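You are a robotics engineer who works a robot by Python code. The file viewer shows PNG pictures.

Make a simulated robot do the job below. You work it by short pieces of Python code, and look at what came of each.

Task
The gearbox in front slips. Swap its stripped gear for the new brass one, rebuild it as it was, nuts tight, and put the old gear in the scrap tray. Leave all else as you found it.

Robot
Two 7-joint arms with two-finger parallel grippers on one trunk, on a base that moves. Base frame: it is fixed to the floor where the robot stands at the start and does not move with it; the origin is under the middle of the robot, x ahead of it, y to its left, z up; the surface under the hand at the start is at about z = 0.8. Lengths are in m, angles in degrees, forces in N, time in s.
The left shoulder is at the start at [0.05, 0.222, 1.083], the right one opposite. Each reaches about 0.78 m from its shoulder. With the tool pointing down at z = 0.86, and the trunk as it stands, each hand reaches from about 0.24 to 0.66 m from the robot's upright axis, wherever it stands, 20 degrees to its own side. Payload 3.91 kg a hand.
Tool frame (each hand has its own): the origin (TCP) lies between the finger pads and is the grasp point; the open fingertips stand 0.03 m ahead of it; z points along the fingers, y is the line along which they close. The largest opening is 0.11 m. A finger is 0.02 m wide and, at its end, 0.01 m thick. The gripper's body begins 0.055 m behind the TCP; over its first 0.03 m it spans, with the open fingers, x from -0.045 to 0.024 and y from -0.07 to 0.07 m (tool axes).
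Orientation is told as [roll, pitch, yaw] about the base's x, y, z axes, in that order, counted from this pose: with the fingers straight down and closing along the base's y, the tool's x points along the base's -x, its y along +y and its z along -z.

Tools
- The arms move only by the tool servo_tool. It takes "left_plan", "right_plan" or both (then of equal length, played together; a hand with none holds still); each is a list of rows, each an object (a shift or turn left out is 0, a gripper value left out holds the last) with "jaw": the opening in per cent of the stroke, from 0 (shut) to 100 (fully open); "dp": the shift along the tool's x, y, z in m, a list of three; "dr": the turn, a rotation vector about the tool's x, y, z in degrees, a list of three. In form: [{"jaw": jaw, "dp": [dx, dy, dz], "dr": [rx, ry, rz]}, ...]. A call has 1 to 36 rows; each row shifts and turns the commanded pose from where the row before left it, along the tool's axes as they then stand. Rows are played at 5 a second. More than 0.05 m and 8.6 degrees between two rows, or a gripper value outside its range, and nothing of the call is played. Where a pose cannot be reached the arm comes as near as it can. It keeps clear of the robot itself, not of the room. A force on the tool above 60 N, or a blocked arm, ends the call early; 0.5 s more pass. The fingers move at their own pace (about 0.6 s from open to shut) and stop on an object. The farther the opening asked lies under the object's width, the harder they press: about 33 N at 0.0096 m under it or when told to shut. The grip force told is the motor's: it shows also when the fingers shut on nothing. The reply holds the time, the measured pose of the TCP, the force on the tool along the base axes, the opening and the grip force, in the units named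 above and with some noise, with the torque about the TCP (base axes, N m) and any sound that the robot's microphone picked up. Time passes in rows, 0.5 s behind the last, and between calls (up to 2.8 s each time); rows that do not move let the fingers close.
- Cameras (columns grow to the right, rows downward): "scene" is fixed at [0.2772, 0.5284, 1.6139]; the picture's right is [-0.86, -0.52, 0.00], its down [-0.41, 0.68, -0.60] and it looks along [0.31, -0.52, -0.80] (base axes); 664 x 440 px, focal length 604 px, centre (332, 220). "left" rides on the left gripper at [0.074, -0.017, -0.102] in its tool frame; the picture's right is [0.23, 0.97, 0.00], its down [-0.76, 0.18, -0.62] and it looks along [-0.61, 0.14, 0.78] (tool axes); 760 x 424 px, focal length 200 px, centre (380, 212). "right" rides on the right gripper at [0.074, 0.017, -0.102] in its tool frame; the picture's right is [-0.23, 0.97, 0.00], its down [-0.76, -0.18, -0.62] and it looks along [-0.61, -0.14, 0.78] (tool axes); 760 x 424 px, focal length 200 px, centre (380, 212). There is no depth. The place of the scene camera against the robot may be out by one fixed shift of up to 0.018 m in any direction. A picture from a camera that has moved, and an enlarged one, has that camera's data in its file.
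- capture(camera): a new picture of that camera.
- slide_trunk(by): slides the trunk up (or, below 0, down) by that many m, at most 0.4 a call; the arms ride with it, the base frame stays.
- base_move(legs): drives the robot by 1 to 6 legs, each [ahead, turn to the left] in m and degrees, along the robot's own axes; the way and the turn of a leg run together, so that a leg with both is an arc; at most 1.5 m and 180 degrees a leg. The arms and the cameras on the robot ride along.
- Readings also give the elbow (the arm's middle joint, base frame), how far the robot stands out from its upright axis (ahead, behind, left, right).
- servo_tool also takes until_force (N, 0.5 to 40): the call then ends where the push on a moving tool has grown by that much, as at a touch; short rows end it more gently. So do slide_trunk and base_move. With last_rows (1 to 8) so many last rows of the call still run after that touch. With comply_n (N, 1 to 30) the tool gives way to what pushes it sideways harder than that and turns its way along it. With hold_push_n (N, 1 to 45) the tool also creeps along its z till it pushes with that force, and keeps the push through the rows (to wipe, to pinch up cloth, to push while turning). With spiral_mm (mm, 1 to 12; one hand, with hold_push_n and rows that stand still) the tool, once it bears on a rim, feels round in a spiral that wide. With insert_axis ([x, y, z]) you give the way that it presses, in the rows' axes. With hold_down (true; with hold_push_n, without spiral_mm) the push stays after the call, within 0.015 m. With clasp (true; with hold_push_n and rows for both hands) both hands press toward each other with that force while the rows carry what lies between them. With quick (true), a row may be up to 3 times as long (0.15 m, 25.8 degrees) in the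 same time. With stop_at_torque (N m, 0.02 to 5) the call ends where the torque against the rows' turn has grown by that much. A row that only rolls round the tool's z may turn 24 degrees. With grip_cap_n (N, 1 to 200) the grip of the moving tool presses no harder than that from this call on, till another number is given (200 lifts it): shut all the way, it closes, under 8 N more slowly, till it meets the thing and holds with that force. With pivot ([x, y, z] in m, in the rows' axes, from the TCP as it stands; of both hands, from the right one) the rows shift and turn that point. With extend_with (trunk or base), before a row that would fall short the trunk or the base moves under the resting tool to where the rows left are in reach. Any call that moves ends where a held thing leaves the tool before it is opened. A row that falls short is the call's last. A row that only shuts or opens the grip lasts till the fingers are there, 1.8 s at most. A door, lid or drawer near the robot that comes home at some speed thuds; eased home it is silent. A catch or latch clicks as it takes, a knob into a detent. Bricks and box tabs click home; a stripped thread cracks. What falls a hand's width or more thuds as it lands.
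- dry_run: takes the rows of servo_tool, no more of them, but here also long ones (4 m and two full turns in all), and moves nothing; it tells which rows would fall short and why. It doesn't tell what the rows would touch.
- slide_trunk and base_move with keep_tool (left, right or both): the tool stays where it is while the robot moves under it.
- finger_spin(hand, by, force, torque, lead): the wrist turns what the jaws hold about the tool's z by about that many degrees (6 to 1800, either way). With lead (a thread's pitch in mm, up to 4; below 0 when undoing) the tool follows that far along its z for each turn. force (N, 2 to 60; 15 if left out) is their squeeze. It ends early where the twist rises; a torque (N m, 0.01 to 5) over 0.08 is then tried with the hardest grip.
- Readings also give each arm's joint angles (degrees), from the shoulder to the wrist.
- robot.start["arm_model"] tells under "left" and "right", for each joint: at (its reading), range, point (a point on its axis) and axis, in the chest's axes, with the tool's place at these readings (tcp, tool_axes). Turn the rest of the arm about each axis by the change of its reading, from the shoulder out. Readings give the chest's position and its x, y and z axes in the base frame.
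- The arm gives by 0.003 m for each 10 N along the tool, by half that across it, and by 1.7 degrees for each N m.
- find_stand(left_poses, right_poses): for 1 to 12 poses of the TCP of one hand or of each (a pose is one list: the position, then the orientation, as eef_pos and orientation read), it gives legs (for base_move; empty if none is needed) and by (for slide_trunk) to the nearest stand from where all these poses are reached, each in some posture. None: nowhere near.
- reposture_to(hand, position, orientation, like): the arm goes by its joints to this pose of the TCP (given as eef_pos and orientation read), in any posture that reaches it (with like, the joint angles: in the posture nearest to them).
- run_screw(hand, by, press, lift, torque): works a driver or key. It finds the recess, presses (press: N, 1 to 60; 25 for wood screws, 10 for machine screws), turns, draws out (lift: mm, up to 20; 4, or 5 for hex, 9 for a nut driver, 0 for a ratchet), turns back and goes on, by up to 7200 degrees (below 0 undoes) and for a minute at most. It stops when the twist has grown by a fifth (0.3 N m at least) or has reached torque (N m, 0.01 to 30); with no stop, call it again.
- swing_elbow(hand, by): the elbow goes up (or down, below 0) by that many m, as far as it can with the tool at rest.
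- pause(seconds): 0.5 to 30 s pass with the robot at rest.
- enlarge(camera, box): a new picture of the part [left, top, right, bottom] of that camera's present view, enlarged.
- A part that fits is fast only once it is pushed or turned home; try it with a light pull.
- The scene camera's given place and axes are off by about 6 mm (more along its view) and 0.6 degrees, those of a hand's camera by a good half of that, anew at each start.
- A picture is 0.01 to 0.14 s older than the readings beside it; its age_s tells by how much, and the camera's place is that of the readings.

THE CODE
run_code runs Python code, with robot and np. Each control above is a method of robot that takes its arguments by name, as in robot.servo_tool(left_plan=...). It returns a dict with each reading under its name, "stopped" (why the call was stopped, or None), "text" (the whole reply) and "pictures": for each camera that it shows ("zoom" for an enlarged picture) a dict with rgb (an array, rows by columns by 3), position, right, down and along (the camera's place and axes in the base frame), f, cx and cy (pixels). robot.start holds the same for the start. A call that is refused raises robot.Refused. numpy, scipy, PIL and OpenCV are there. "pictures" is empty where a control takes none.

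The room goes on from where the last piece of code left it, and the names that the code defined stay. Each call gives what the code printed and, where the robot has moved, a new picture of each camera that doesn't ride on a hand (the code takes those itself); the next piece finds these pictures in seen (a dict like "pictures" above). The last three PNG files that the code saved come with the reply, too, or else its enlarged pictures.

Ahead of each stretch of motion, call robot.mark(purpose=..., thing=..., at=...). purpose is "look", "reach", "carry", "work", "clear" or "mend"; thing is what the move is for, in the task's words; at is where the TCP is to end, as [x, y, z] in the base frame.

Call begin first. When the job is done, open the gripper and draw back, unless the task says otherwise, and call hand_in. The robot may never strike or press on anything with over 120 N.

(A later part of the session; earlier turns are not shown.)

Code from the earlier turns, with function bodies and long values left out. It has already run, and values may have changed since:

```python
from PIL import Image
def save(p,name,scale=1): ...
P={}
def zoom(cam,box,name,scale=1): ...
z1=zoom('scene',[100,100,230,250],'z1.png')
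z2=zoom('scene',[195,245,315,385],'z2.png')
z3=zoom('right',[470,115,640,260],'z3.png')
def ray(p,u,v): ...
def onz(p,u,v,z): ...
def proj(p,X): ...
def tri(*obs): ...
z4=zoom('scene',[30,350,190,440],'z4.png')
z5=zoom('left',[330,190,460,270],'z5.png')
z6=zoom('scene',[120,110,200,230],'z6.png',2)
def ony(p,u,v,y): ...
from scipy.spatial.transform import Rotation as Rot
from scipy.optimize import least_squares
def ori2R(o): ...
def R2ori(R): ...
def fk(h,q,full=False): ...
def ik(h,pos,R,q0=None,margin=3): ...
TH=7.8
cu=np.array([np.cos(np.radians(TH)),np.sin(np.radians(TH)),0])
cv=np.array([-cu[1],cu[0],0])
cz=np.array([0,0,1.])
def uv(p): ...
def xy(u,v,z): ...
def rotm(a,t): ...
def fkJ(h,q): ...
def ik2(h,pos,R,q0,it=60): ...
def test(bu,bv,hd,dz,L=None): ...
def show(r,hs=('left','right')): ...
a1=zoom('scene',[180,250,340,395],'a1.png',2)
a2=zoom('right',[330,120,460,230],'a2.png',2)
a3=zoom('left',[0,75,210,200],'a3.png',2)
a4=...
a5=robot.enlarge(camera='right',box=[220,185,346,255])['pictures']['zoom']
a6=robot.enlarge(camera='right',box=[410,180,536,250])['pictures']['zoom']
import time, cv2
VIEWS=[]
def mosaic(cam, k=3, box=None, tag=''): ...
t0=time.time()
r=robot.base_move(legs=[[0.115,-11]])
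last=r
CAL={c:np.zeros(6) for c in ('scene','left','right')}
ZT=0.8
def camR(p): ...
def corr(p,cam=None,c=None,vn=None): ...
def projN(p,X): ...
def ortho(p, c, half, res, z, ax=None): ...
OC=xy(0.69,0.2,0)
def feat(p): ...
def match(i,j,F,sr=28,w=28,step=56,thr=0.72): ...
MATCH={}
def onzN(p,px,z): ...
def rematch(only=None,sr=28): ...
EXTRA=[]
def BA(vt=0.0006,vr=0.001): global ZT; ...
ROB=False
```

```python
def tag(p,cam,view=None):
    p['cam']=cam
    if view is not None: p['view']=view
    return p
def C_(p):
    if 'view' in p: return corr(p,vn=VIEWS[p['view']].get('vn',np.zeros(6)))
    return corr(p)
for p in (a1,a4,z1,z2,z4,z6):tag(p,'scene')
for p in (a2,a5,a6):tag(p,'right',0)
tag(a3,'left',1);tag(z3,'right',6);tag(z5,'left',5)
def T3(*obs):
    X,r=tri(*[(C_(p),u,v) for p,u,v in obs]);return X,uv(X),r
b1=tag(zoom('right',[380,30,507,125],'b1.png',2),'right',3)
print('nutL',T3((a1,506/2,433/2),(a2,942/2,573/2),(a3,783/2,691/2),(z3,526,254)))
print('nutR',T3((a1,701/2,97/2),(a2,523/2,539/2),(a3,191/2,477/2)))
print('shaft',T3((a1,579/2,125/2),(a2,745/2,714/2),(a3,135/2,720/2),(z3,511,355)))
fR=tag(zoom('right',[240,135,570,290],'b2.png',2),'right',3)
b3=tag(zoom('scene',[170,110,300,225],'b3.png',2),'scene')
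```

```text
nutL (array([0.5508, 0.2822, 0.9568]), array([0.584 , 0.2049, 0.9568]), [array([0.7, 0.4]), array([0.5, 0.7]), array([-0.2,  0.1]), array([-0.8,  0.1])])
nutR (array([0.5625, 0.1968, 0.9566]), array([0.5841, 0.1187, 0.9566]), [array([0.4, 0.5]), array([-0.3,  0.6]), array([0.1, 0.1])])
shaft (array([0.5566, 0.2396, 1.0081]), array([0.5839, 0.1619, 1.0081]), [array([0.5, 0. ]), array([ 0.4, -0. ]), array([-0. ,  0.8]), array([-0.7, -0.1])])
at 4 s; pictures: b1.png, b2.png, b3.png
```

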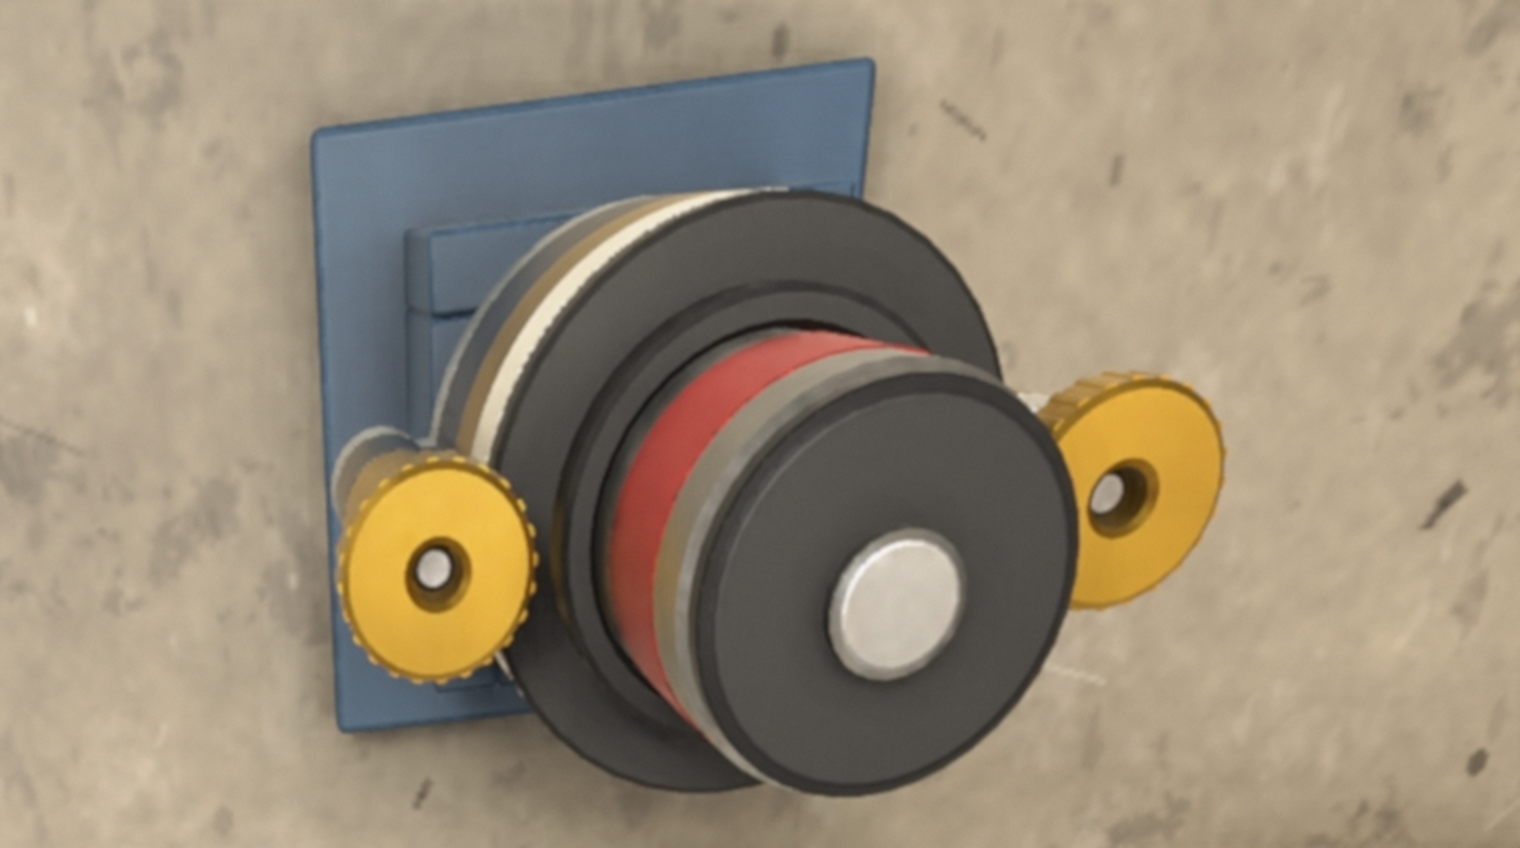

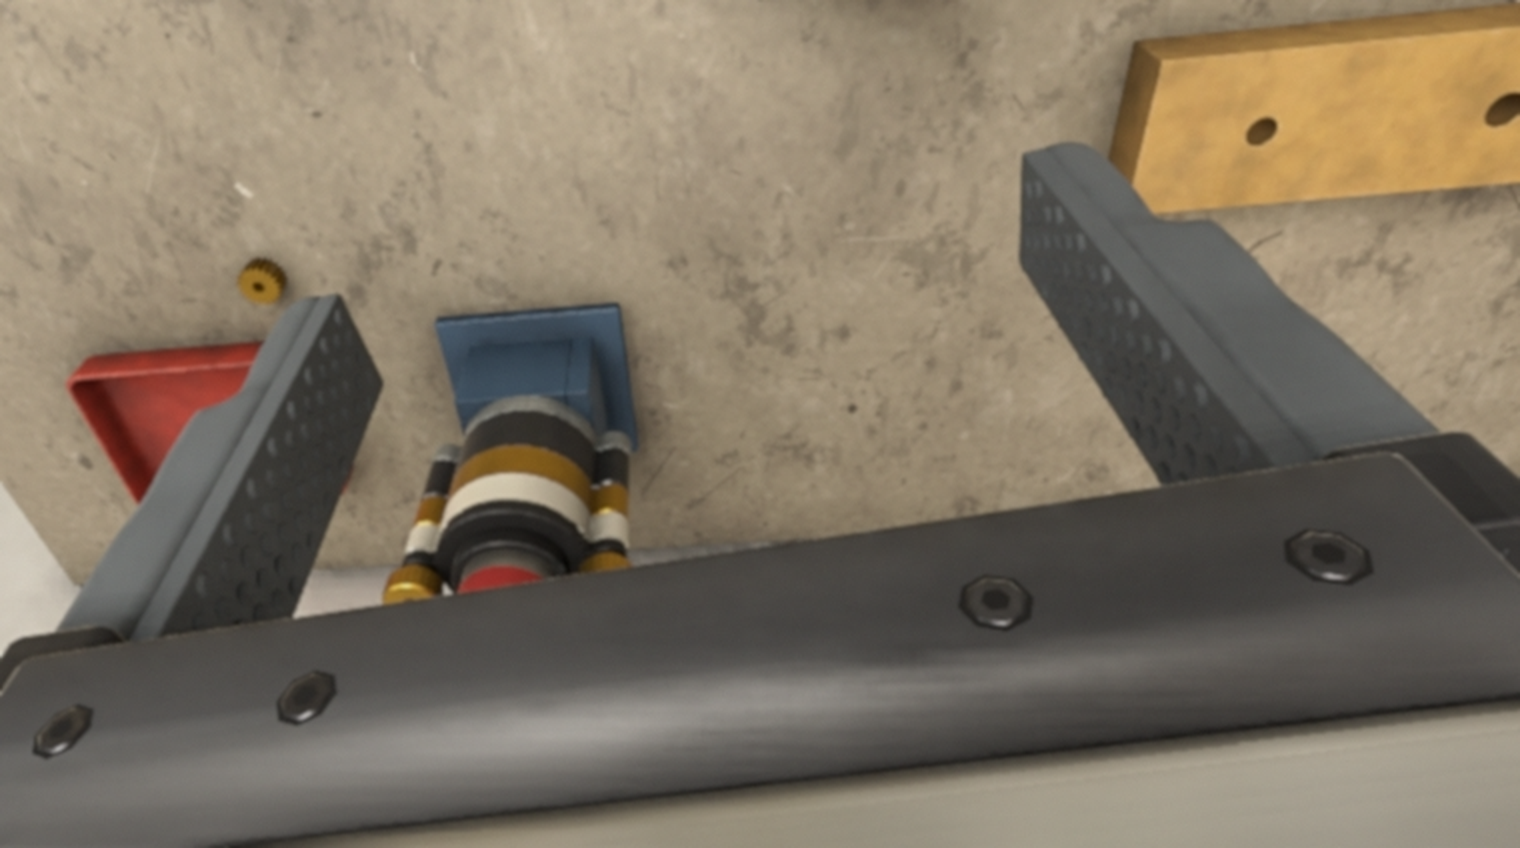

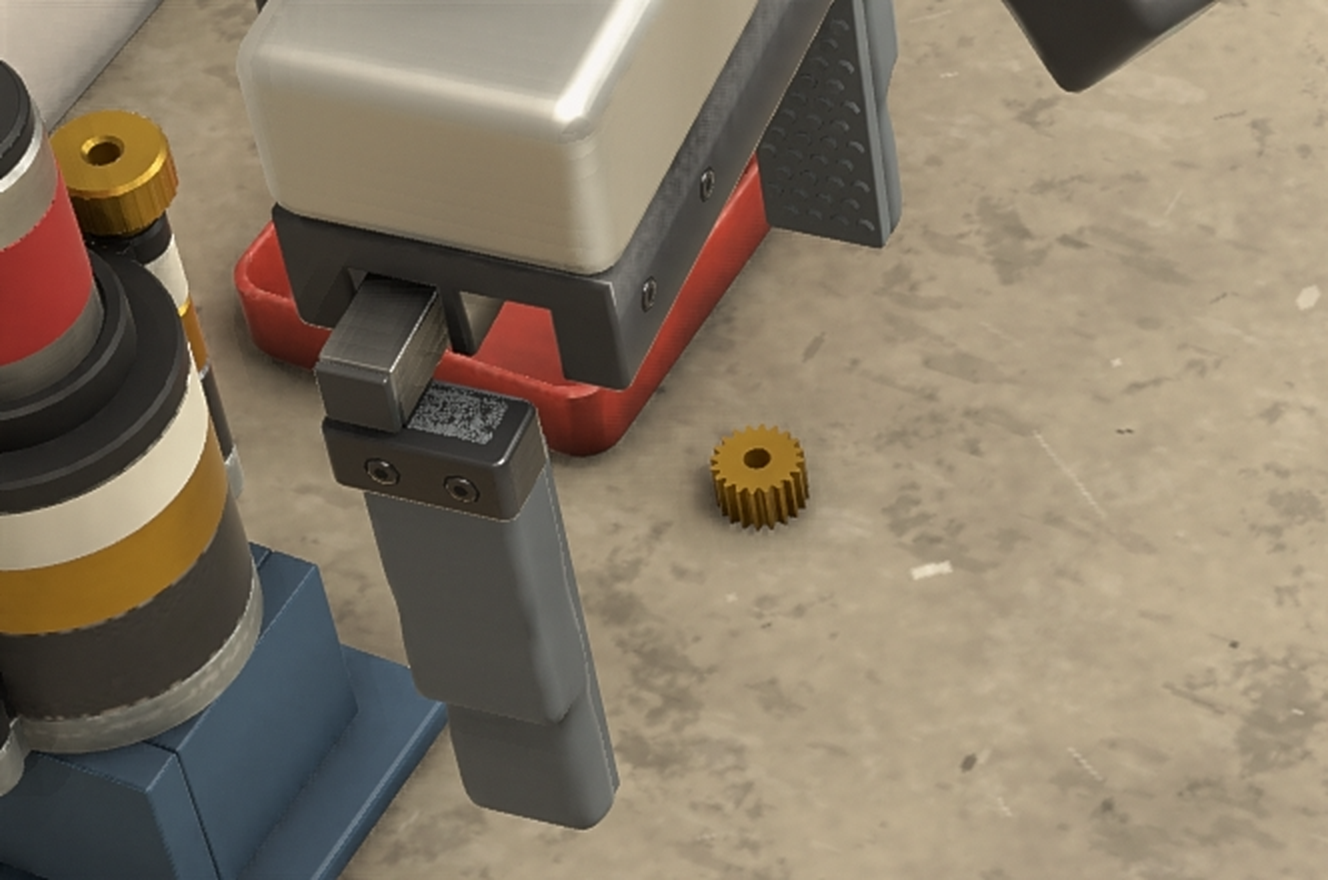

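```python
def crop(p,c,half,s=4,grid=10):
    # enlarged crop with a pixel grid, in the picture's own pixel numbers
    from PIL import ImageDraw
    x0,y0=int(c[0]-half),int(c[1]-half)
    im=Image.fromarray(np.asarray(p['rgb'])).crop((x0,y0,x0+2*half,y0+2*half)).resize((2*half*s,2*half*s),Image.BICUBIC)
    d=ImageDraw.Draw(im)
    if grid:
        for x in range(-(-x0//grid)*grid,x0+2*half,grid):
            d.line([((x-x0)*s,0),((x-x0)*s,6)],fill='red')
            if x%(2*grid)==0:d.text(((x-x0)*s-8,8),str(x),fill='red')
        for y in range(-(-y0//grid)*grid,y0+2*half,grid):
            d.line([(0,(y-y0)*s),(6,(y-y0)*s)],fill='red')
            if y%(2*grid)==0:d.text((8,(y-y0)*s-5),str(y),fill='red')
    return im,(x0,y0,s)
def sheet(ims,name,cols=None):
    cols=cols or len(ims);w=max(i.width for i in ims);h=max(i.height for i in ims)
    o=Image.new('RGB',(w*cols,h*(-(-len(ims)//cols))))
    for k,i in enumerate(ims):o.paste(i,((k%cols)*w,(k//cols)*h))
    o.save(name)
def camtool(h):
    s=1 if h=='right' else -1
    al=np.array([-0.6080,-s*0.1428,0.7811]);al/=np.linalg.norm(al)
    ri=np.array([-s*0.1428,0.608,0]);ri/=np.linalg.norm(ri)
    return np.array([0.0742,s*0.0174,-0.102]),np.array([ri,np.cross(al,ri),al]).T
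def toolpose(p):
    t,Rc=camtool(p['cam']);R=camR(p)@Rc.T;return np.array(p['position'])-R@t,R
def intool(p,c=None):
    t,Rc=camtool(p['cam']);q=dict(p);q.update(position=t,right=Rc[:,0],down=Rc[:,1],along=Rc[:,2]);return corr(q,c=c,vn=np.zeros(6))
from PIL import ImageDraw
FZ={};ims=[]
for h in ('right','left'):
    for sy in (-1,1):
        c=proj(intool(dict(P[h],cam=h)),[0,sy*0.055,0.03])
        z=tag(robot.enlarge(camera=h,box=[c[0]-63,c[1]-35,c[0]+63,c[1]+35])['pictures']['zoom'],h);FZ[h,sy]=z
        im,(x0,y0,s)=crop(z,(380,212),95,s=4)
        d=ImageDraw.Draw(im)
        for sx in (1,-1):
            q=proj(intool(z),[sx*0.01,sy*0.055,0.03]);print(h,sy,sx,q)
            d.ellipse([(q[0]-x0)*s-2,(q[1]-y0)*s-2,(q[0]-x0)*s+2,(q[1]-y0)*s+2],fill='lime')
        ims.append(im)
sheet(ims[:2],'f1.png');sheet(ims[2:],'f2.png')
for v in VIEWS:
    if v['cam']!='scene':t,R=toolpose(v);print(v['tag'],t,R2ori(R))
```

```text
right -1 1 [347.6445 147.5168]
right -1 -1 [409.5716 271.8747]
right 1 1 [381.8171 132.283 ]
right 1 -1 [377.7847 284.9292]
left -1 1 [381.8857 135.1404]
left -1 -1 [378.0085 283.1206]
left 1 1 [415.2529 149.6259]
left 1 -1 [347.8265 270.1027]
R1 [0.4667 0.2067 1.1191] [ 0.0335  0.0235 25.8957]
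L1 [0.2684 0.5381 1.1035] [-0.0706  0.0246 25.7593]
R2 [0.6023 0.173  1.1198] [ 0.0103  0.1503 14.854 ]
L2 [0.4724 0.536  1.1035] [ 0.0298  0.0962 14.75  ]
left0 [0.3694 0.3925 1.0638] [ 0.073  -0.0102  0.0384]
right0 [0.4029 0.007  1.0799] [-0.0196  0.0509  0.1314]
at 4 s; pictures: f1.png, f2.png
```

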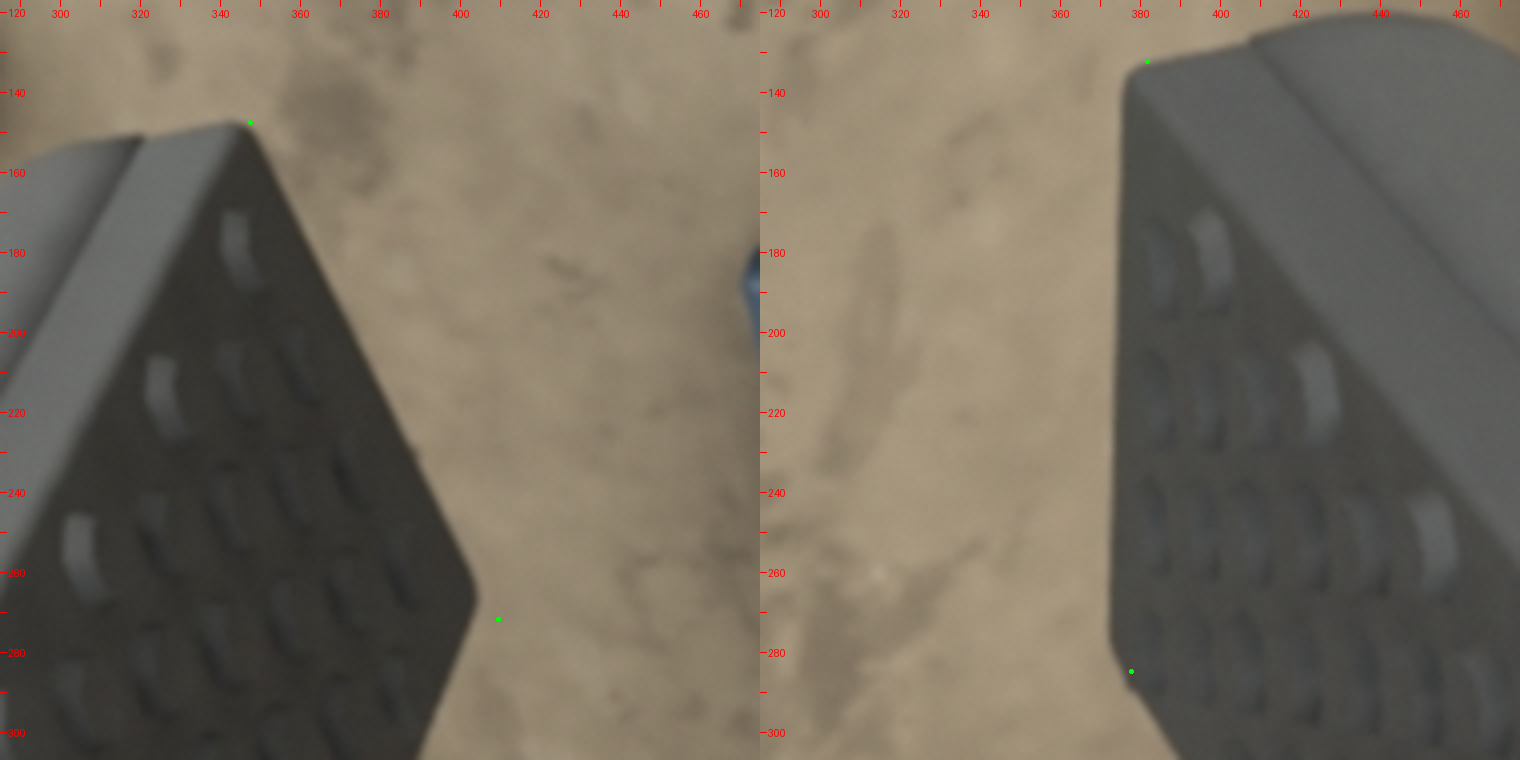

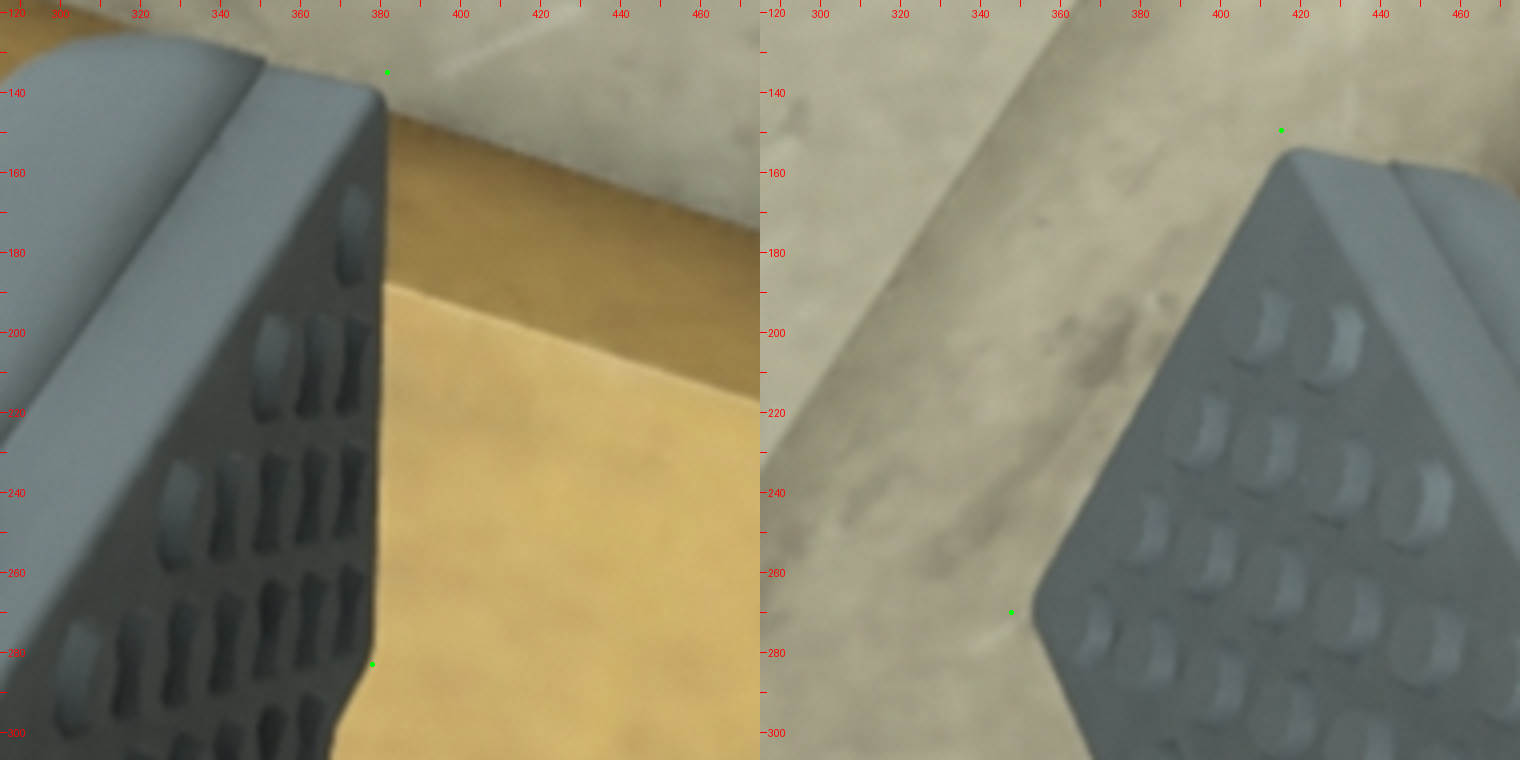

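```python
FOBS={('right',-1):[(346.5,145.5),(405.5,267.5)],('right',1):[(375.8,134),(372.2,280)],('left',-1):[(381.5,138.5),(378.3,283)],('left',1):[(416.5,152.5),(351.5,269)]}
def fing(C,z,Q):
    out=[]
    for (h,sy),o in FOBS.items():
        q=intool(FZ[h,sy],C[h])
        for sx,ob in zip((1,-1),o): out.append((proj(q,[sx*0.0097,sy*0.055,0.03])-ob)/1.5)
    return np.concatenate(out)
EXTRA=[fing];BA();print(np.round(fing(CAL,0,0)*1.5,1))
def gbm():
    a=T3((a1,506/2,433/2),(a2,942/2,573/2),(a3,783/2,691/2),(z3,526,254))[0]
    b=T3((a1,701/2,97/2),(a2,523/2,539/2),(a3,191/2,477/2),(b1,438/2,574/2))[0]
    c=T3((a1,579/2,125/2),(a2,745/2,714/2),(a3,135/2,720/2),(z3,511,355),(b1,896/2,605/2))[0]
    print('nutL',a,uv(a),'nutR',b,uv(b),'shaft',c,uv(c));return a,b,c
nL,nR,sh=gbm()
CMD={};JAW={'left':100.,'right':100.}
def meas(h):
    p=robot.capture(camera=h)['pictures'][h];p['cam']=h;t,R=toolpose(p);return np.r_[t,R2ori(R)]
for h in ('left','right'):CMD[h]=meas(h);print(h,CMD[h])
def path(h,wps,sm=3,start=None):
    # wps: (pos, ori or None, jaw or None, metres per row); returns poses per row
    cur=np.r_[CMD[h] if start is None else start,JAW[h]];K=[cur];Ts=[0.]
    for w in wps:
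        pos,ori,jaw,v=w[:4];n=cur.copy()
        if pos is not None:n[:3]=pos
        if ori is not None:n[3:6]=[0,0,ori] if np.isscalar(ori) else ori
        if jaw is not None:n[6]=jaw
        ang=np.degrees(Rot.from_matrix(ori2R(cur[3:6]).T@ori2R(n[3:6])).magnitude())
        Ts.append(Ts[-1]+max(np.linalg.norm(n[:3]-cur[:3])/v,ang/(w[4] if len(w)>4 else 8.0),1e-3));K.append(n);cur=n
    K=np.array(K);N=max(1,int(np.ceil(Ts[-1]-1e-6)));t=np.arange(1,N+1)*Ts[-1]/N
    X=np.array([np.interp(t,Ts,K[:,i]) for i in range(7)]).T
    if sm>1:
        X=np.vstack([np.repeat(K[:1],sm-1,0),X,np.repeat(K[-1:],sm-1,0)])
        X=np.array([X[i:i+sm].mean(0) for i in range(len(X)-sm+1)])
    return X
def rows(h,X):
    out=[];p=CMD[h][:3];R=ori2R(CMD[h][3:6]);j=JAW[h]
    for x in X:
        R2=ori2R(x[3:6]);d={'dp':[float(a) for a in R.T@(x[:3]-p)],'dr':[float(a) for a in np.degrees(Rot.from_matrix(R.T@R2).as_rotvec())]}
        if abs(x[6]-j)>1e-6:d['jaw']=float(np.clip(x[6],0,100));j=x[6]
        out.append(d);p=x[:3];R=R2
    return out
def jawstep(h,X):
    # the jaws get their new opening in one order, where the change begins
    X=X.copy();i=np.nonzero(np.abs(X[:,6]-JAW[h])>1e-6)[0]
    if len(i):X[i[0]:,6]=X[-1,6]
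    return X
def run(XL=None,XR=None,dry=False,quiet=False,**kw):
    global last
    D={h:jawstep(h,X) for h,X in (('left',XL),('right',XR)) if X is not None}
    n=max(len(X) for X in D.values())
    D={h:np.vstack([X,np.repeat(X[-1:],n-len(X),0)]) for h,X in D.items()}
    a={h+'_plan':rows(h,X) for h,X in D.items()}
    if dry:
        print(n,'rows:',robot.dry_run(**a)['text']);return
    r=robot.servo_tool(**a,**kw);last=r
    for h,X in D.items():
        JAW[h]=X[-1,6];m=meas(h)
        if r['stopped'] or kw.get('hold_push_n') or kw.get('comply_n'):CMD[h]=m
        else:CMD[h]=X[-1,:6].copy()
        if not quiet:print(h,'uvz',uv(m[:3]),'ori',np.round(m[3:],2),'err mm',np.round((uv(m[:3])-uv(X[-1,:3]))*1e3,1),'F',r[h+'_force'],'T',r[h+'_torque'],'gap',r[h+'_finger_gap'],r[h+'_finger_force'],'q',r[h+'_joint angles'])
    extra=[l for l in r['text'].split('\n') if not l.startswith(('left_','right_','trunk travel','robot x','stands out','chest '))]
    if not quiet or r['stopped']:print(n,'rows',r['stopped'],extra)
    return r
Y0=TH-90
hov=np.r_[nR[:2],1.065]
XR=path('right',[(hov,Y0-30,40,0.03)])
run(XR=XR,dry=True)
```

```text
scene t mm [ 6.5 -0.5  7.6] +- [0.5 0.6 0.7] r deg [0.39 0.33 0.34]
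left t mm [-4.5 -2.3 -2. ] +- [0.2 0.1 0.2] r deg [ 0.01 -0.07 -0.06]
right t mm [-4.2  1.5 -0.5] +- [0.2 0.1 0.2] r deg [ 0.36 -0.16 -0.47]
ZT 0.7986100512037441 0.0005993776638399018
R1 [ 0.6 -0.1  0.2] [-0.04  0.02  0.02]
L1 [ 0.9 -0.2  0.6] [0.08 0.   0.08]
S1 [0. 0. 0.] [0. 0. 0.]
R2 [-0.1 -0.2 -0.8] [ 0.01 -0.03  0.01]
L2 [-0.7  0.5  0.4] [-0.   -0.03  0.01]
left0 [-0.2  0.   0.1] [-0.06  0.04 -0.06]
right0 [-0.4  0.  -0.5] [ 0.02  0.02 -0.05]
n 1496 median mm 0.08099483466436068 90% 0.2479765556736507
[-0.8  1.4  0.3 -0.   0.4 -1.3  0.4  0.6  0.8 -0.2  0.2 -1.  -0.4  0.1
 -1.   0.6]
nutL [0.5507 0.2824 0.9571] [0.5839 0.2051 0.9571] nutR [0.5623 0.1972 0.9571] [0.5838 0.1191 0.9571] shaft [0.5565 0.2398 1.0083] [0.5839 0.1621 1.0083]
left [ 0.4724  0.536   1.1035  0.0298  0.0962 14.75  ]
right [ 0.6023  0.173   1.1198  0.0103  0.1503 14.854 ]
18 rows: every row is in reach
at 4 s; pictures: scene
```

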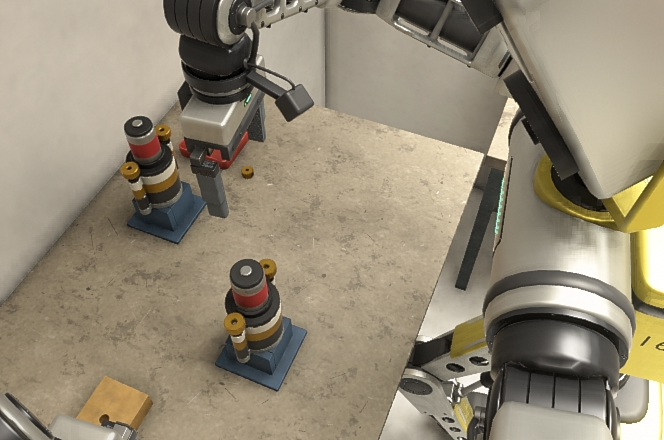

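```python
GC=(nL+nR)/2;GC[2]=0
def gb(u,v,z): return GC+u*cu+v*cv+z*cz
def circ(p,c,r,col,im,s=1,n=90):
    t=np.linspace(0,2*np.pi,n,endpoint=False);X=np.array(c)+r*(np.cos(t)[:,None]*cu+np.sin(t)[:,None]*cv)
    px,_=projN(p,X);d=ImageDraw.Draw(im)
    for x,y in px*s:d.ellipse([x-.8,y-.8,x+.8,y+.8],fill=col)
def up(p,s=2):
    im=Image.fromarray(np.asarray(p['rgb']));return im.resize((int(im.width*s),int(im.height*s)),Image.BICUBIC)
def oncyl(p,u,v,c,r):
    o,d=ray(C_(p),u,v);e=o[:2]-c[:2];A=d[:2]@d[:2];B=e@d[:2];t=(-B-np.sqrt(B*B-A*(e@e-r*r)))/A;return o+t*d
def rad(p,q,z,c):return np.linalg.norm((onz(C_(p),q[0]/2,q[1]/2,z)-c)[:2])
print('nut r',[round(rad(b1,q,0.9565,nR),4) for q in [(338,575),(537,565),(436,683)]])
print('motor r',[round(rad(b1,q,1.002,GC),4) for q in [(1077,530),(840,797),(694,610)]])
for z in (0.938,0.941,0.944):print('flange r',z,[round(rad(b1,q,z,GC),4) for q in [(790,192),(700,791),(497,450),(995,360)]])
for z in (0.946,0.949,0.952):print('collar r',z,[round(rad(b1,q,z,GC),4) for q in [(790,292),(568,560),(640,690)]])
for r in (0.033,0.034,0.035):
    print(r,'a3',[round(oncyl(a3,u/2,v/2,GC,r)[2],4) for u,v in [(675,470),(692,458),(775,411),(862,381),(1000,372),(1030,355)]])
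    print(r,'a1',[round(oncyl(a1,u/2,v/2,GC,r)[2],4) for u,v in [(640,447),(640,471),(640,509),(640,551),(645,607),(645,628)]])
print('nut head',[round(oncyl(a3,u/2,v/2,nL,0.0129)[2],4) for u,v in [(857,690),(903,668)]],[round(oncyl(a1,u/2,v/2,nL,0.0129)[2],4) for u,v in [(520,491),(523,517)]])
print('ear',[round(oncyl(a1,u/2,v/2,nL,0.0085)[2],4) for u,v in [(530,529),(538,565),(546,606),(558,660),(563,685)]])
print('rod top',T3((a1,511/2,445/2),(a2,940/2,565/2),(b1,1106/2,494/2)),T3((a1,703/2,108/2),(a2,525/2,528/2),(b1,433/2,568/2)))
print('rod r',rad(b1,(449,568),0.950,nR))
ims=[]
for p in (a1,a3):
    im=up(p);q=C_(p)
    for z,r in [(0.9415,0.034),(0.9335,0.034),(0.9195,0.034),(0.902,0.034),(0.876,0.034),(1.002,0.0208),(0.949,0.025)]:circ(q,gb(0,0,z),r,'lime',im,2)
    for z in (0.957,0.947):circ(q,np.r_[nL[:2],z],0.013,'cyan',im,2,40)
    ims.append(im)
ims[0].save('o1.png');ims[1].save('o2.png')
```

```text
nut r [np.float64(0.0128), np.float64(0.0128), np.float64(0.0127)]
motor r [np.float64(0.0203), np.float64(0.0204), np.float64(0.0198)]
flange r 0.938 [np.float64(0.0345), np.float64(0.0347), np.float64(0.0348), np.float64(0.0343)]
flange r 0.941 [np.float64(0.0344), np.float64(0.034), np.float64(0.0353), np.float64(0.0335)]
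flange r 0.944 [np.float64(0.0345), np.float64(0.0333), np.float64(0.0357), np.float64(0.0327)]
collar r 0.946 [np.float64(0.0247), np.float64(0.0246), np.float64(0.0232)]
collar r 0.949 [np.float64(0.0248), np.float64(0.025), np.float64(0.0231)]
collar r 0.952 [np.float64(0.0249), np.float64(0.0255), np.float64(0.023)]
0.033 a3 [np.float64(0.9384), np.float64(0.9341), np.float64(0.9138), np.float64(0.8946), np.float64(0.8692), np.float64(0.8595)]
0.033 a1 [np.float64(0.9376), np.float64(0.9275), np.float64(0.911), np.float64(0.8919), np.float64(0.8649), np.float64(0.8543)]
0.034 a3 [np.float64(0.9391), np.float64(0.9348), np.float64(0.9146), np.float64(0.8954), np.float64(0.8701), np.float64(0.8604)]
0.034 a1 [np.float64(0.9394), np.float64(0.9294), np.float64(0.913), np.float64(0.8939), np.float64(0.8669), np.float64(0.8564)]
0.035 a3 [np.float64(0.9398), np.float64(0.9355), np.float64(0.9155), np.float64(0.8963), np.float64(0.871), np.float64(0.8613)]
0.035 a1 [np.float64(0.9413), np.float64(0.9313), np.float64(0.9149), np.float64(0.8959), np.float64(0.869), np.float64(0.8585)]
nut head [np.float64(0.9552), np.float64(0.9453)] [np.float64(0.9569), np.float64(0.9461)]
ear [np.float64(0.9322), np.float64(0.916), np.float64(0.8971), np.float64(0.8707), np.float64(0.8579)]
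rod top (array([0.5508, 0.2824, 0.9526]), array([0.5841, 0.205 , 0.9526]), [array([-0.6, -0.5]), array([-0.4, -1. ]), array([ 1.2, -0.1])]) (array([0.5622, 0.1972, 0.9529]), array([0.5837, 0.1191, 0.9529]), [array([0.7, 0.4]), array([-0.5,  0.3]), array([0.6, 0.8])])
rod r 0.002214797621676135
at 4 s; pictures: o1.png, o2.png
```

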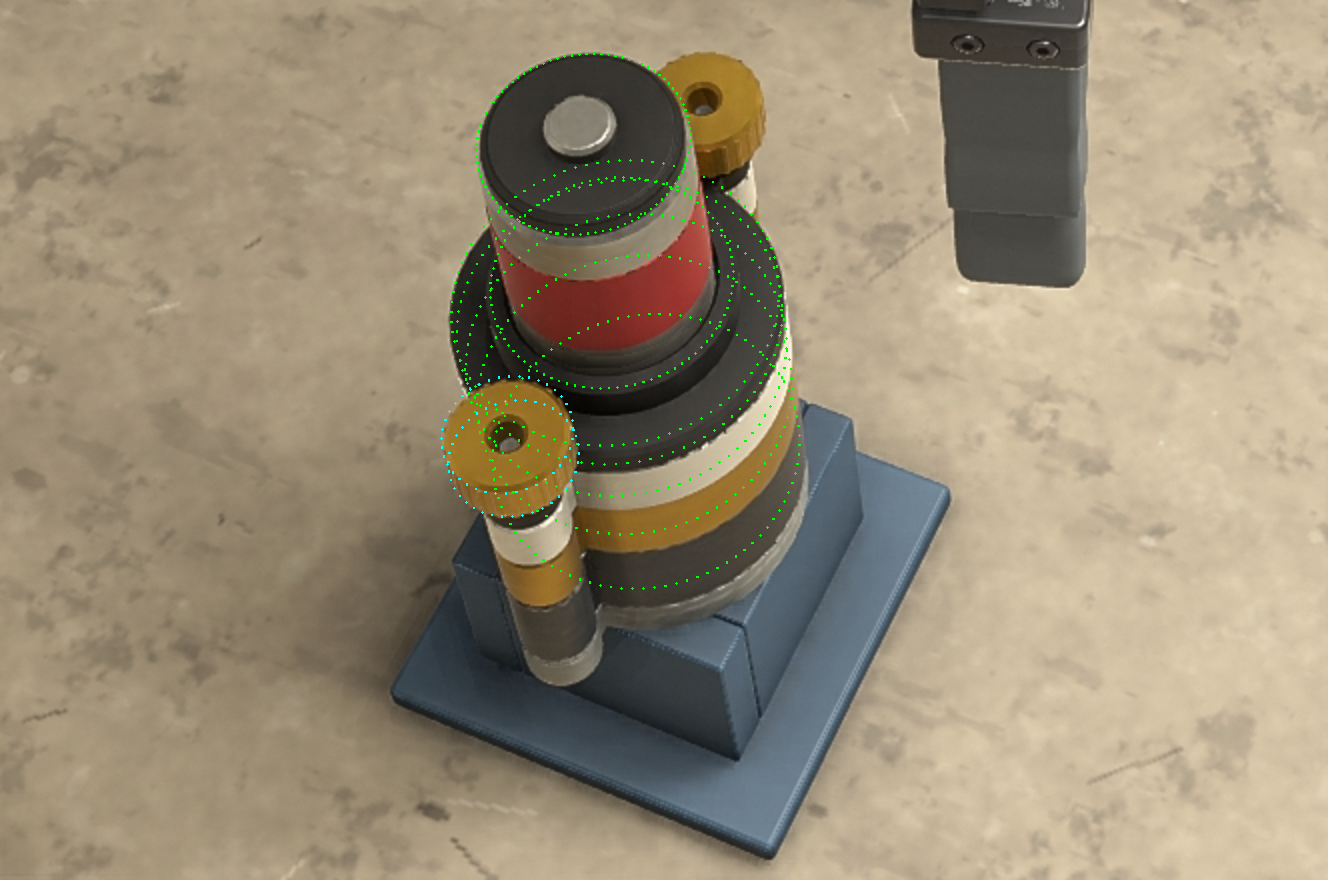

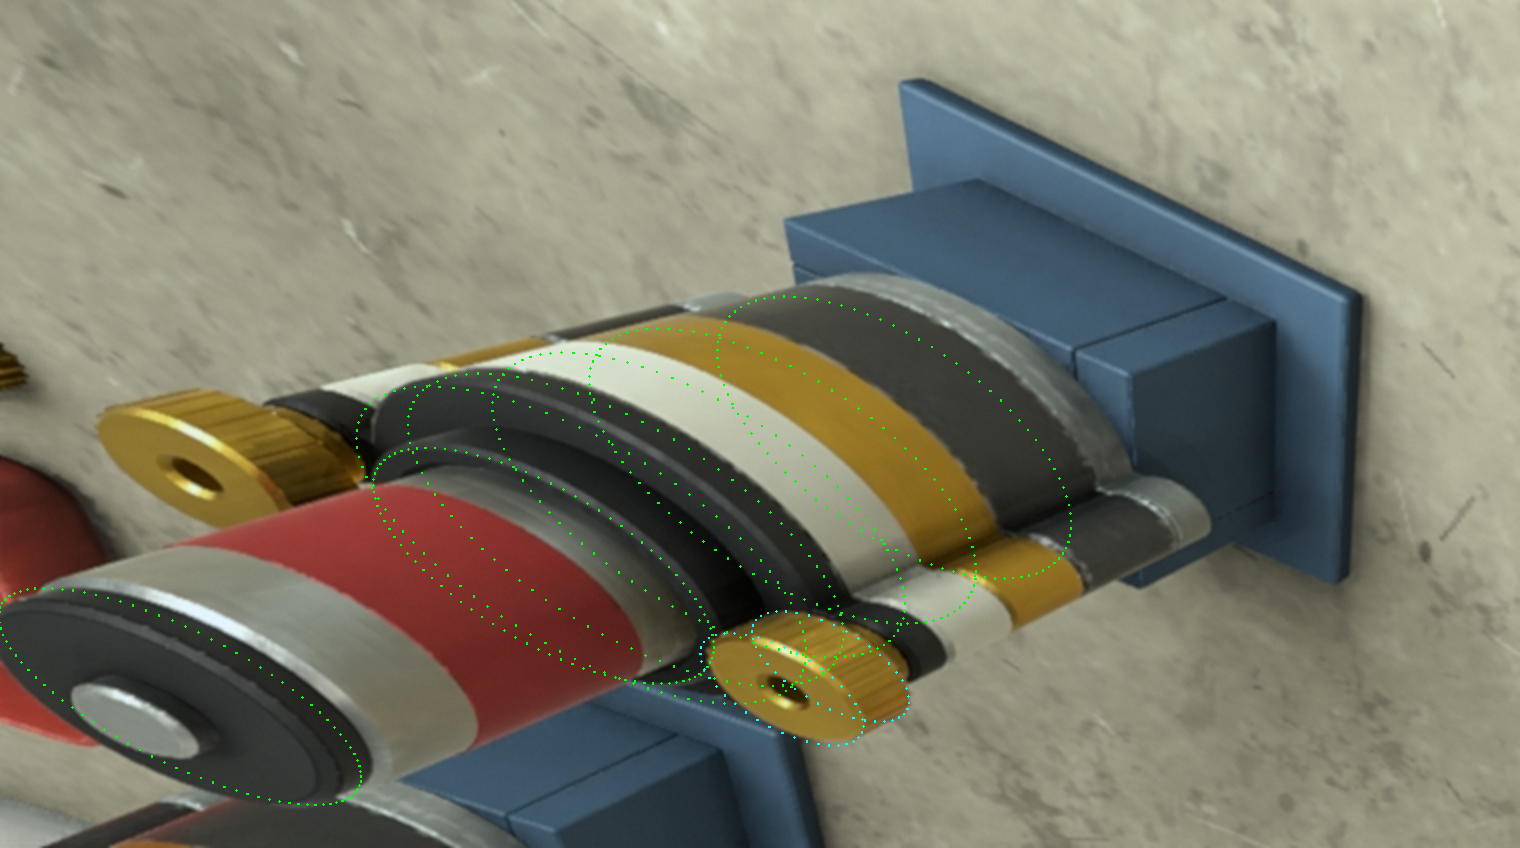

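```python
robot.mark(purpose='reach',thing='right nut',at=[float(nR[0]),float(nR[1]),0.978])
XR=path('right',[(np.r_[nR[:2],1.05],Y0-5,34,0.03)])
run(XR=XR)
VIEWS.append(mosaic('right',3,[0,0,760,283],'R3'))
save(VIEWS[-1],'r.png',0.7)
rematch(only=[len(VIEWS)-1],sr=10);BA();nL,nR,sh=gbm()
c=proj(C_(dict(robot.capture(camera='right')['pictures']['right'],cam='right')),nR)
c1=tag(zoom('right',[c[0]-63,c[1]-35,c[0]+63,c[1]+35],'c1.png',2),'right',len(VIEWS)-1)
im=up(c1);circ(C_(c1),nR,0.0128,'lime',im,2);circ(C_(c1),nR,0.004,'lime',im,2,20);im.save('c1.png')
```

```text
right uvz [0.5833 0.1175 1.0509] ori [  0.04   0.05 -87.69] err mm [-0.5 -1.6  0.9] F [-0.4, 0.5, 0.5] T [0.03, -0.02, -0.02] gap 0.0375 0.0 q [115.9, 8.0, -96.7, 93.5, -64.5, 86.0, 5.4]
15 rows None ['time_s: 7.9', "right joints allow a turn about the tool's z of: [210.0, -180.0]"]
scene t mm [ 6.9 -0.9  7.9] +- [0.5 0.5 0.7] r deg [0.38 0.36 0.4 ]
left t mm [-4.4 -2.3 -2.1] +- [0.2 0.1 0.2] r deg [ 0.   -0.09 -0.01]
right t mm [-4.2  1.4 -0.7] +- [0.1 0.1 0.2] r deg [ 0.32 -0.16 -0.47]
ZT 0.7992207062923627 0.0005410186899636668
R1 [ 0.3 -0.4  0.3] [-0.05  0.05 -0.04]
L1 [ 1.1 -0.6  0.8] [0.07 0.   0.07]
S1 [0. 0. 0.] [0. 0. 0.]
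R2 [-0.5 -0.6 -0.7] [ 0.01 -0.   -0.05]
L2 [-0.7 -0.   0.6] [-0.01 -0.03 -0.  ]
left0 [-0.3 -0.3  0.2] [-0.07  0.04 -0.07]
right0 [-0.7 -0.1 -0.4] [ 0.03  0.06 -0.11]
R3 [ 0.9  2.  -0.8] [-0.02  0.02  0.18]
n 1723 median mm 0.08201549833704175 90% 0.25156476555320323
nutL [0.5502 0.2819 0.9576] [0.5834 0.2046 0.9576] nutR [0.5617 0.1968 0.9576] [0.5832 0.1187 0.9576] shaft [0.556  0.2393 1.0088] [0.5833 0.1617 1.0088]
at 8 s; pictures: scene, r.png, c1.png
```

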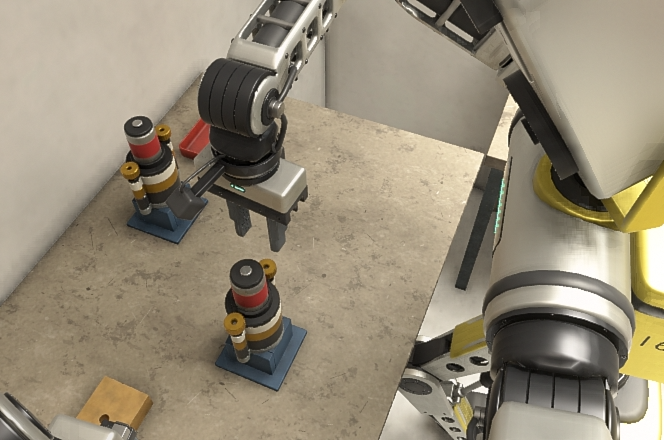

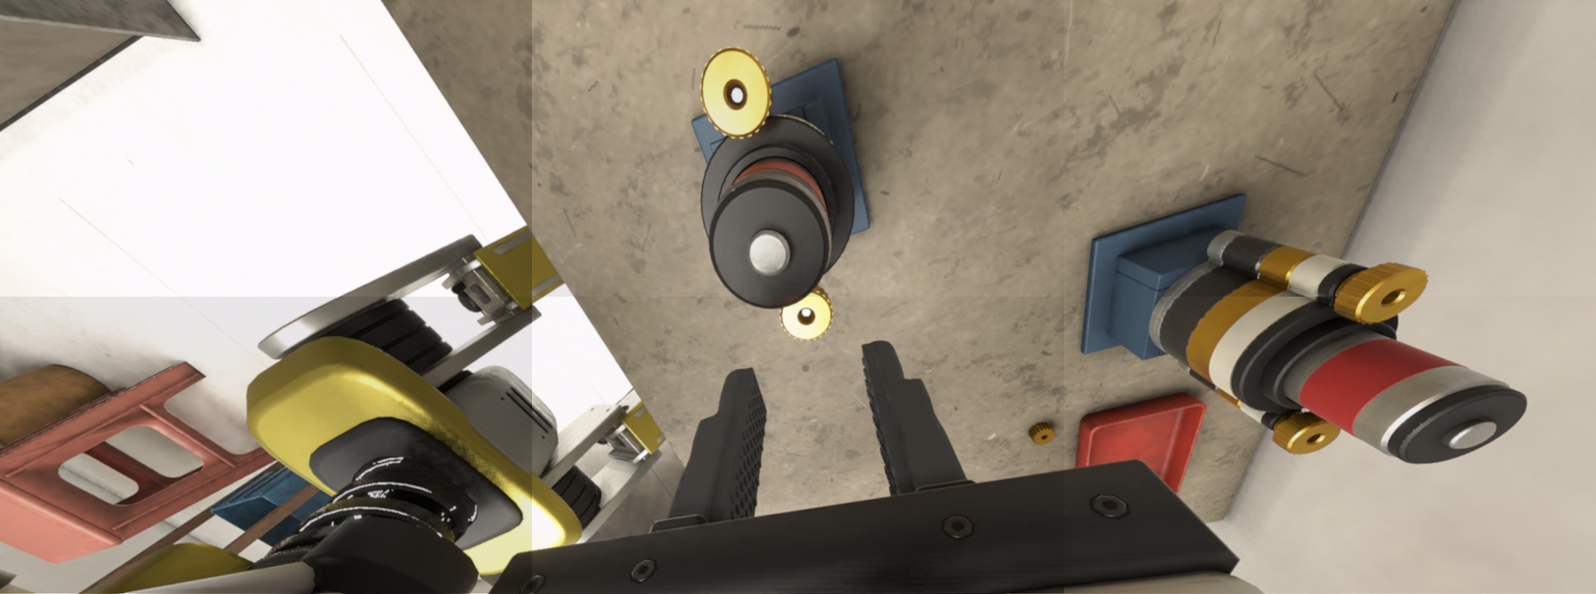

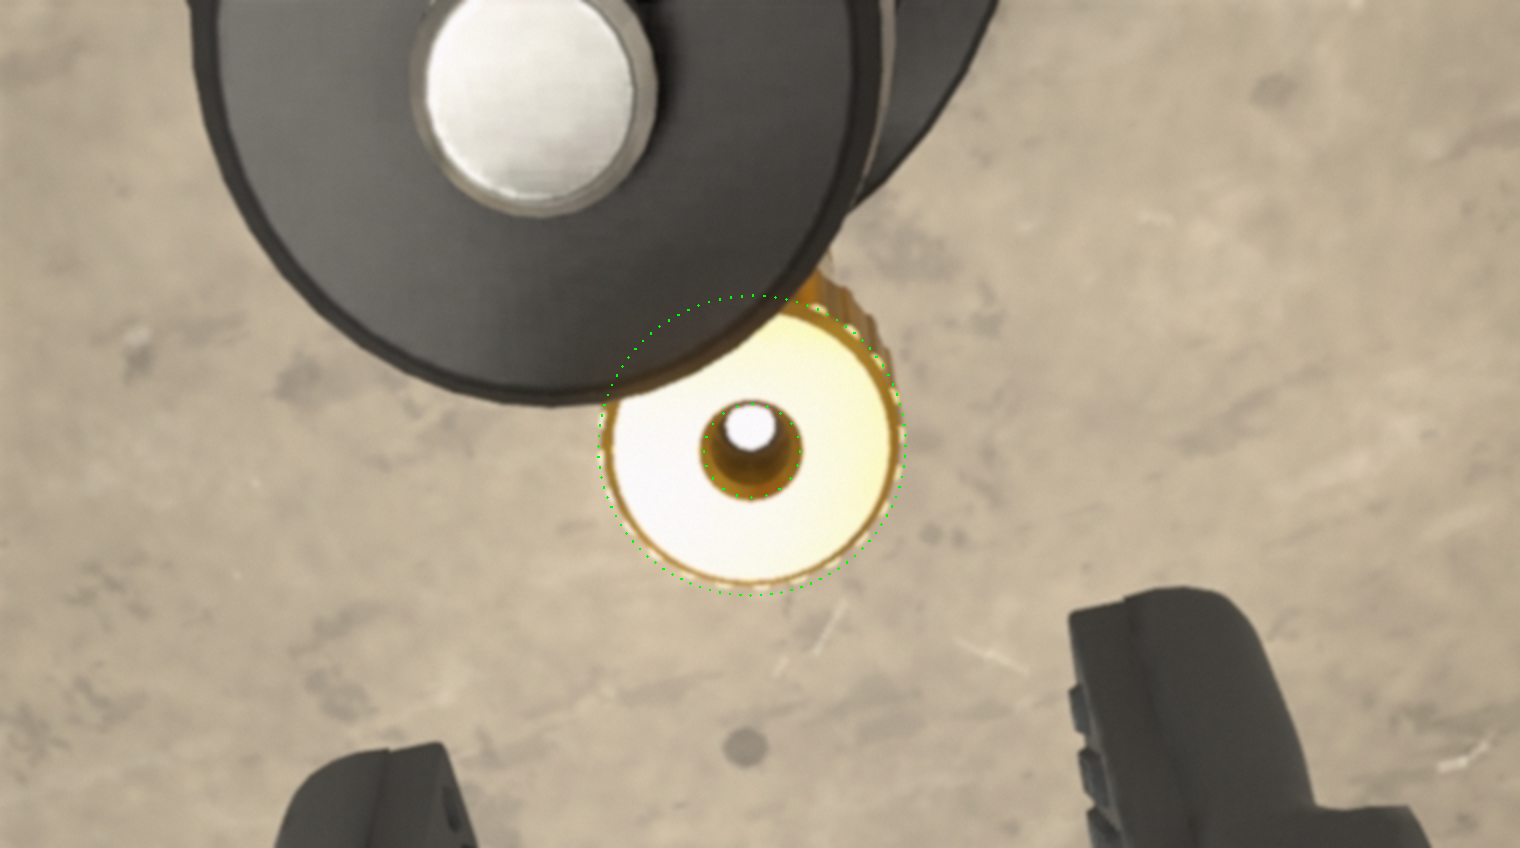

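```python
BA(vt=0.0009,vr=0.0018);nL,nR,sh=gbm();GC=(nL+nR)/2;GC[2]=0
def buildmap():
    global MAP,MAPOK,MAPX
    F=[feat(p) for p in VIEWS if p['f']>400]
    A=np.array([np.where(m,h,np.nan) for h,m,_ in F])
    import warnings
    with warnings.catch_warnings():
        warnings.simplefilter('ignore');M=np.nanmedian(A,0)
    MAPOK=np.isfinite(M);MAP=np.nan_to_num(M).astype(np.float32);MAPX=F[0][2]
buildmap()
def locate(h,k=2,p=None,verbose=True):
    if p is None:p=mosaic(h,k,[0,0,760,283]) if k>1 else dict(robot.capture(camera=h)['pictures'][h],cam=h)
    p['vn']=np.zeros(6)
    for it,sr in enumerate((14,5)):
        B,mb,X=feat(p);w=22;W=[];px=[];q=corr(p)
        for y in range(w+sr,MAP.shape[0]-w-sr,30):
            for x in range(w+sr,MAP.shape[1]-w-sr,30):
                if not(MAPOK[y-w:y+w,x-w:x+w].all() and mb[y-w:y+w,x-w:x+w].all()):continue
                c=cv2.matchTemplate(B[y-w-sr:y+w+sr,x-w-sr:x+w+sr],MAP[y-w:y+w,x-w:x+w],cv2.TM_CCOEFF_NORMED)
                _,m,_,(a,b)=cv2.minMaxLoc(c)
                if m<0.7 or min(a,b)<1 or max(a,b)>2*sr-1:continue
                dx=a-sr+.5*(c[b,a-1]-c[b,a+1])/(c[b,a-1]-2*m+c[b,a+1]);dy=b-sr+.5*(c[b-1,a]-c[b+1,a])/(c[b-1,a]-2*m+c[b+1,a])
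                W.append(X[y,x]);px.append(proj(q,X[y,x]-0.0006*(dy*cu+dx*cv)))
        W=np.array(W);px=np.array(px)
        def f(v):
            d=(onzN(corr(p,vn=v),px,ZT)-W)[:,:2].ravel()/0.0002
            return np.r_[d/np.sqrt(1+np.abs(d)/2),v/[.001,.001,.001,.002,.002,.002]]
        s=least_squares(f,p['vn'],x_scale=0.001);p['vn']=s.x
    sd=np.sqrt(np.diag(np.linalg.inv(s.jac.T@s.jac)))
    q=corr(p);qt=intool(p);R=camR(q)@camR(qt).T;t=q['position']-R@qt['position']
    pose=np.r_[t,R2ori(R)];tip=t+R@[0,0,0.025]
    if verbose:print(h,'seen uvz',uv(t),'ori',np.round(pose[3:],2),'tip(gb) mm',np.round(uv(tip-GC)*1e3,1),'n',len(W),'sd',np.round(sd[:3]*1e3,2),'-CMD mm',np.round(uv(t-CMD[h][:3])*1e3,1))
    LV[h]=p
    return pose
LV={}
def zm(h,X,half=63,name=None,s=2):
    # enlarged picture round a point, carrying the last located pose
    base=dict(robot.capture(camera=h)['pictures'][h],cam=h)
    if h!='scene' and h in LV and np.allclose(LV[h]['position'],base['position'],atol=1e-6):base['vn']=LV[h]['vn']
    c=proj(corr(base),X);W,H=(664,440) if h=='scene' else (760,424);hh=half*H/W
    x0=np.clip(c[0]-half,0,W-2*half);y0=np.clip(c[1]-hh,0,H-2*hh)
    z=robot.enlarge(camera=h,box=[float(x0),float(y0),float(x0+2*half),float(y0+2*hh)])['pictures']['zoom'];z['cam']=h
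    if 'vn' in base:z['vn']=base['vn']
    if name:save(z,name,s)
    return z
t0=time.time();locate('right',1);print(time.time()-t0);locate('right',2);print(time.time()-t0);locate('right',p=dict(VIEWS[-1]));locate('left',1);locate('left',2)
print(uv(nR-GC))
```

```text
scene t mm [ 6.8 -0.8  8.1] +- [0.6 0.6 0.9] r deg [0.38 0.37 0.39]
left t mm [-4.4 -2.4 -2. ] +- [0.2 0.2 0.2] r deg [ 0.01 -0.09 -0.01]
right t mm [-4.2  1.4 -0.7] +- [0.2 0.2 0.2] r deg [ 0.3  -0.16 -0.47]
ZT 0.7992486268250769 0.0007819770763783796
R1 [ 0.4 -0.3  0.2] [-0.05  0.08 -0.04]
L1 [ 1.1 -0.7  0.9] [ 0.07 -0.    0.07]
S1 [0. 0. 0.] [0. 0. 0.]
R2 [-0.6 -0.5 -0.7] [ 0.01  0.02 -0.06]
L2 [-0.7 -0.1  0.6] [-0.01 -0.04 -0.  ]
left0 [-0.3 -0.4  0.3] [-0.08  0.04 -0.07]
right0 [-0.7  0.  -0.4] [ 0.04  0.07 -0.12]
R3 [ 0.9  2.1 -0.9] [-0.02  0.02  0.18]
n 1723 median mm 0.08034513168978545 90% 0.25064435041908134
nutL [0.5502 0.2819 0.9576] [0.5833 0.2046 0.9576] nutR [0.5616 0.1968 0.9576] [0.5832 0.1187 0.9576] shaft [0.5559 0.2393 1.0087] [0.5833 0.1617 1.0087]
right seen uvz [0.5846 0.1193 1.05  ] ori [  0.03   0.03 -87.5 ] tip(gb) mm [   1.4  -42.4 1025. ] n 254 sd [0.11 0.09 0.05] -CMD mm [0.8 0.2 0. ]
2.660863161087036
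right seen uvz [0.5847 0.1193 1.0501] ori [  0.02   0.03 -87.51] tip(gb) mm [   1.4  -42.3 1025.1] n 280 sd [0.07 0.07 0.04] -CMD mm [0.8 0.2 0.1]
9.213162899017334
right seen uvz [0.5847 0.1193 1.0501] ori [  0.02   0.03 -87.5 ] tip(gb) mm [   1.4  -42.3 1025.1] n 285 sd [0.07 0.07 0.04] -CMD mm [0.9 0.2 0.1]
left seen uvz [0.5406 0.4669 1.1043] ori [-0.    0.03 14.74] tip(gb) mm [ -42.7  305.2 1079.3] n 594 sd [0.05 0.04 0.04] -CMD mm [-0.2 -0.   0.8]
left seen uvz [0.5406 0.467  1.1043] ori [-0.01  0.04 14.73] tip(gb) mm [ -42.7  305.3 1079.3] n 593 sd [0.04 0.04 0.04] -CMD mm [-0.2  0.   0.8]
[-0.0001 -0.0429  0.9576]
at 8 s; pictures: 119_zoom.png, 120_zoom.png, 121_zoom.png
```

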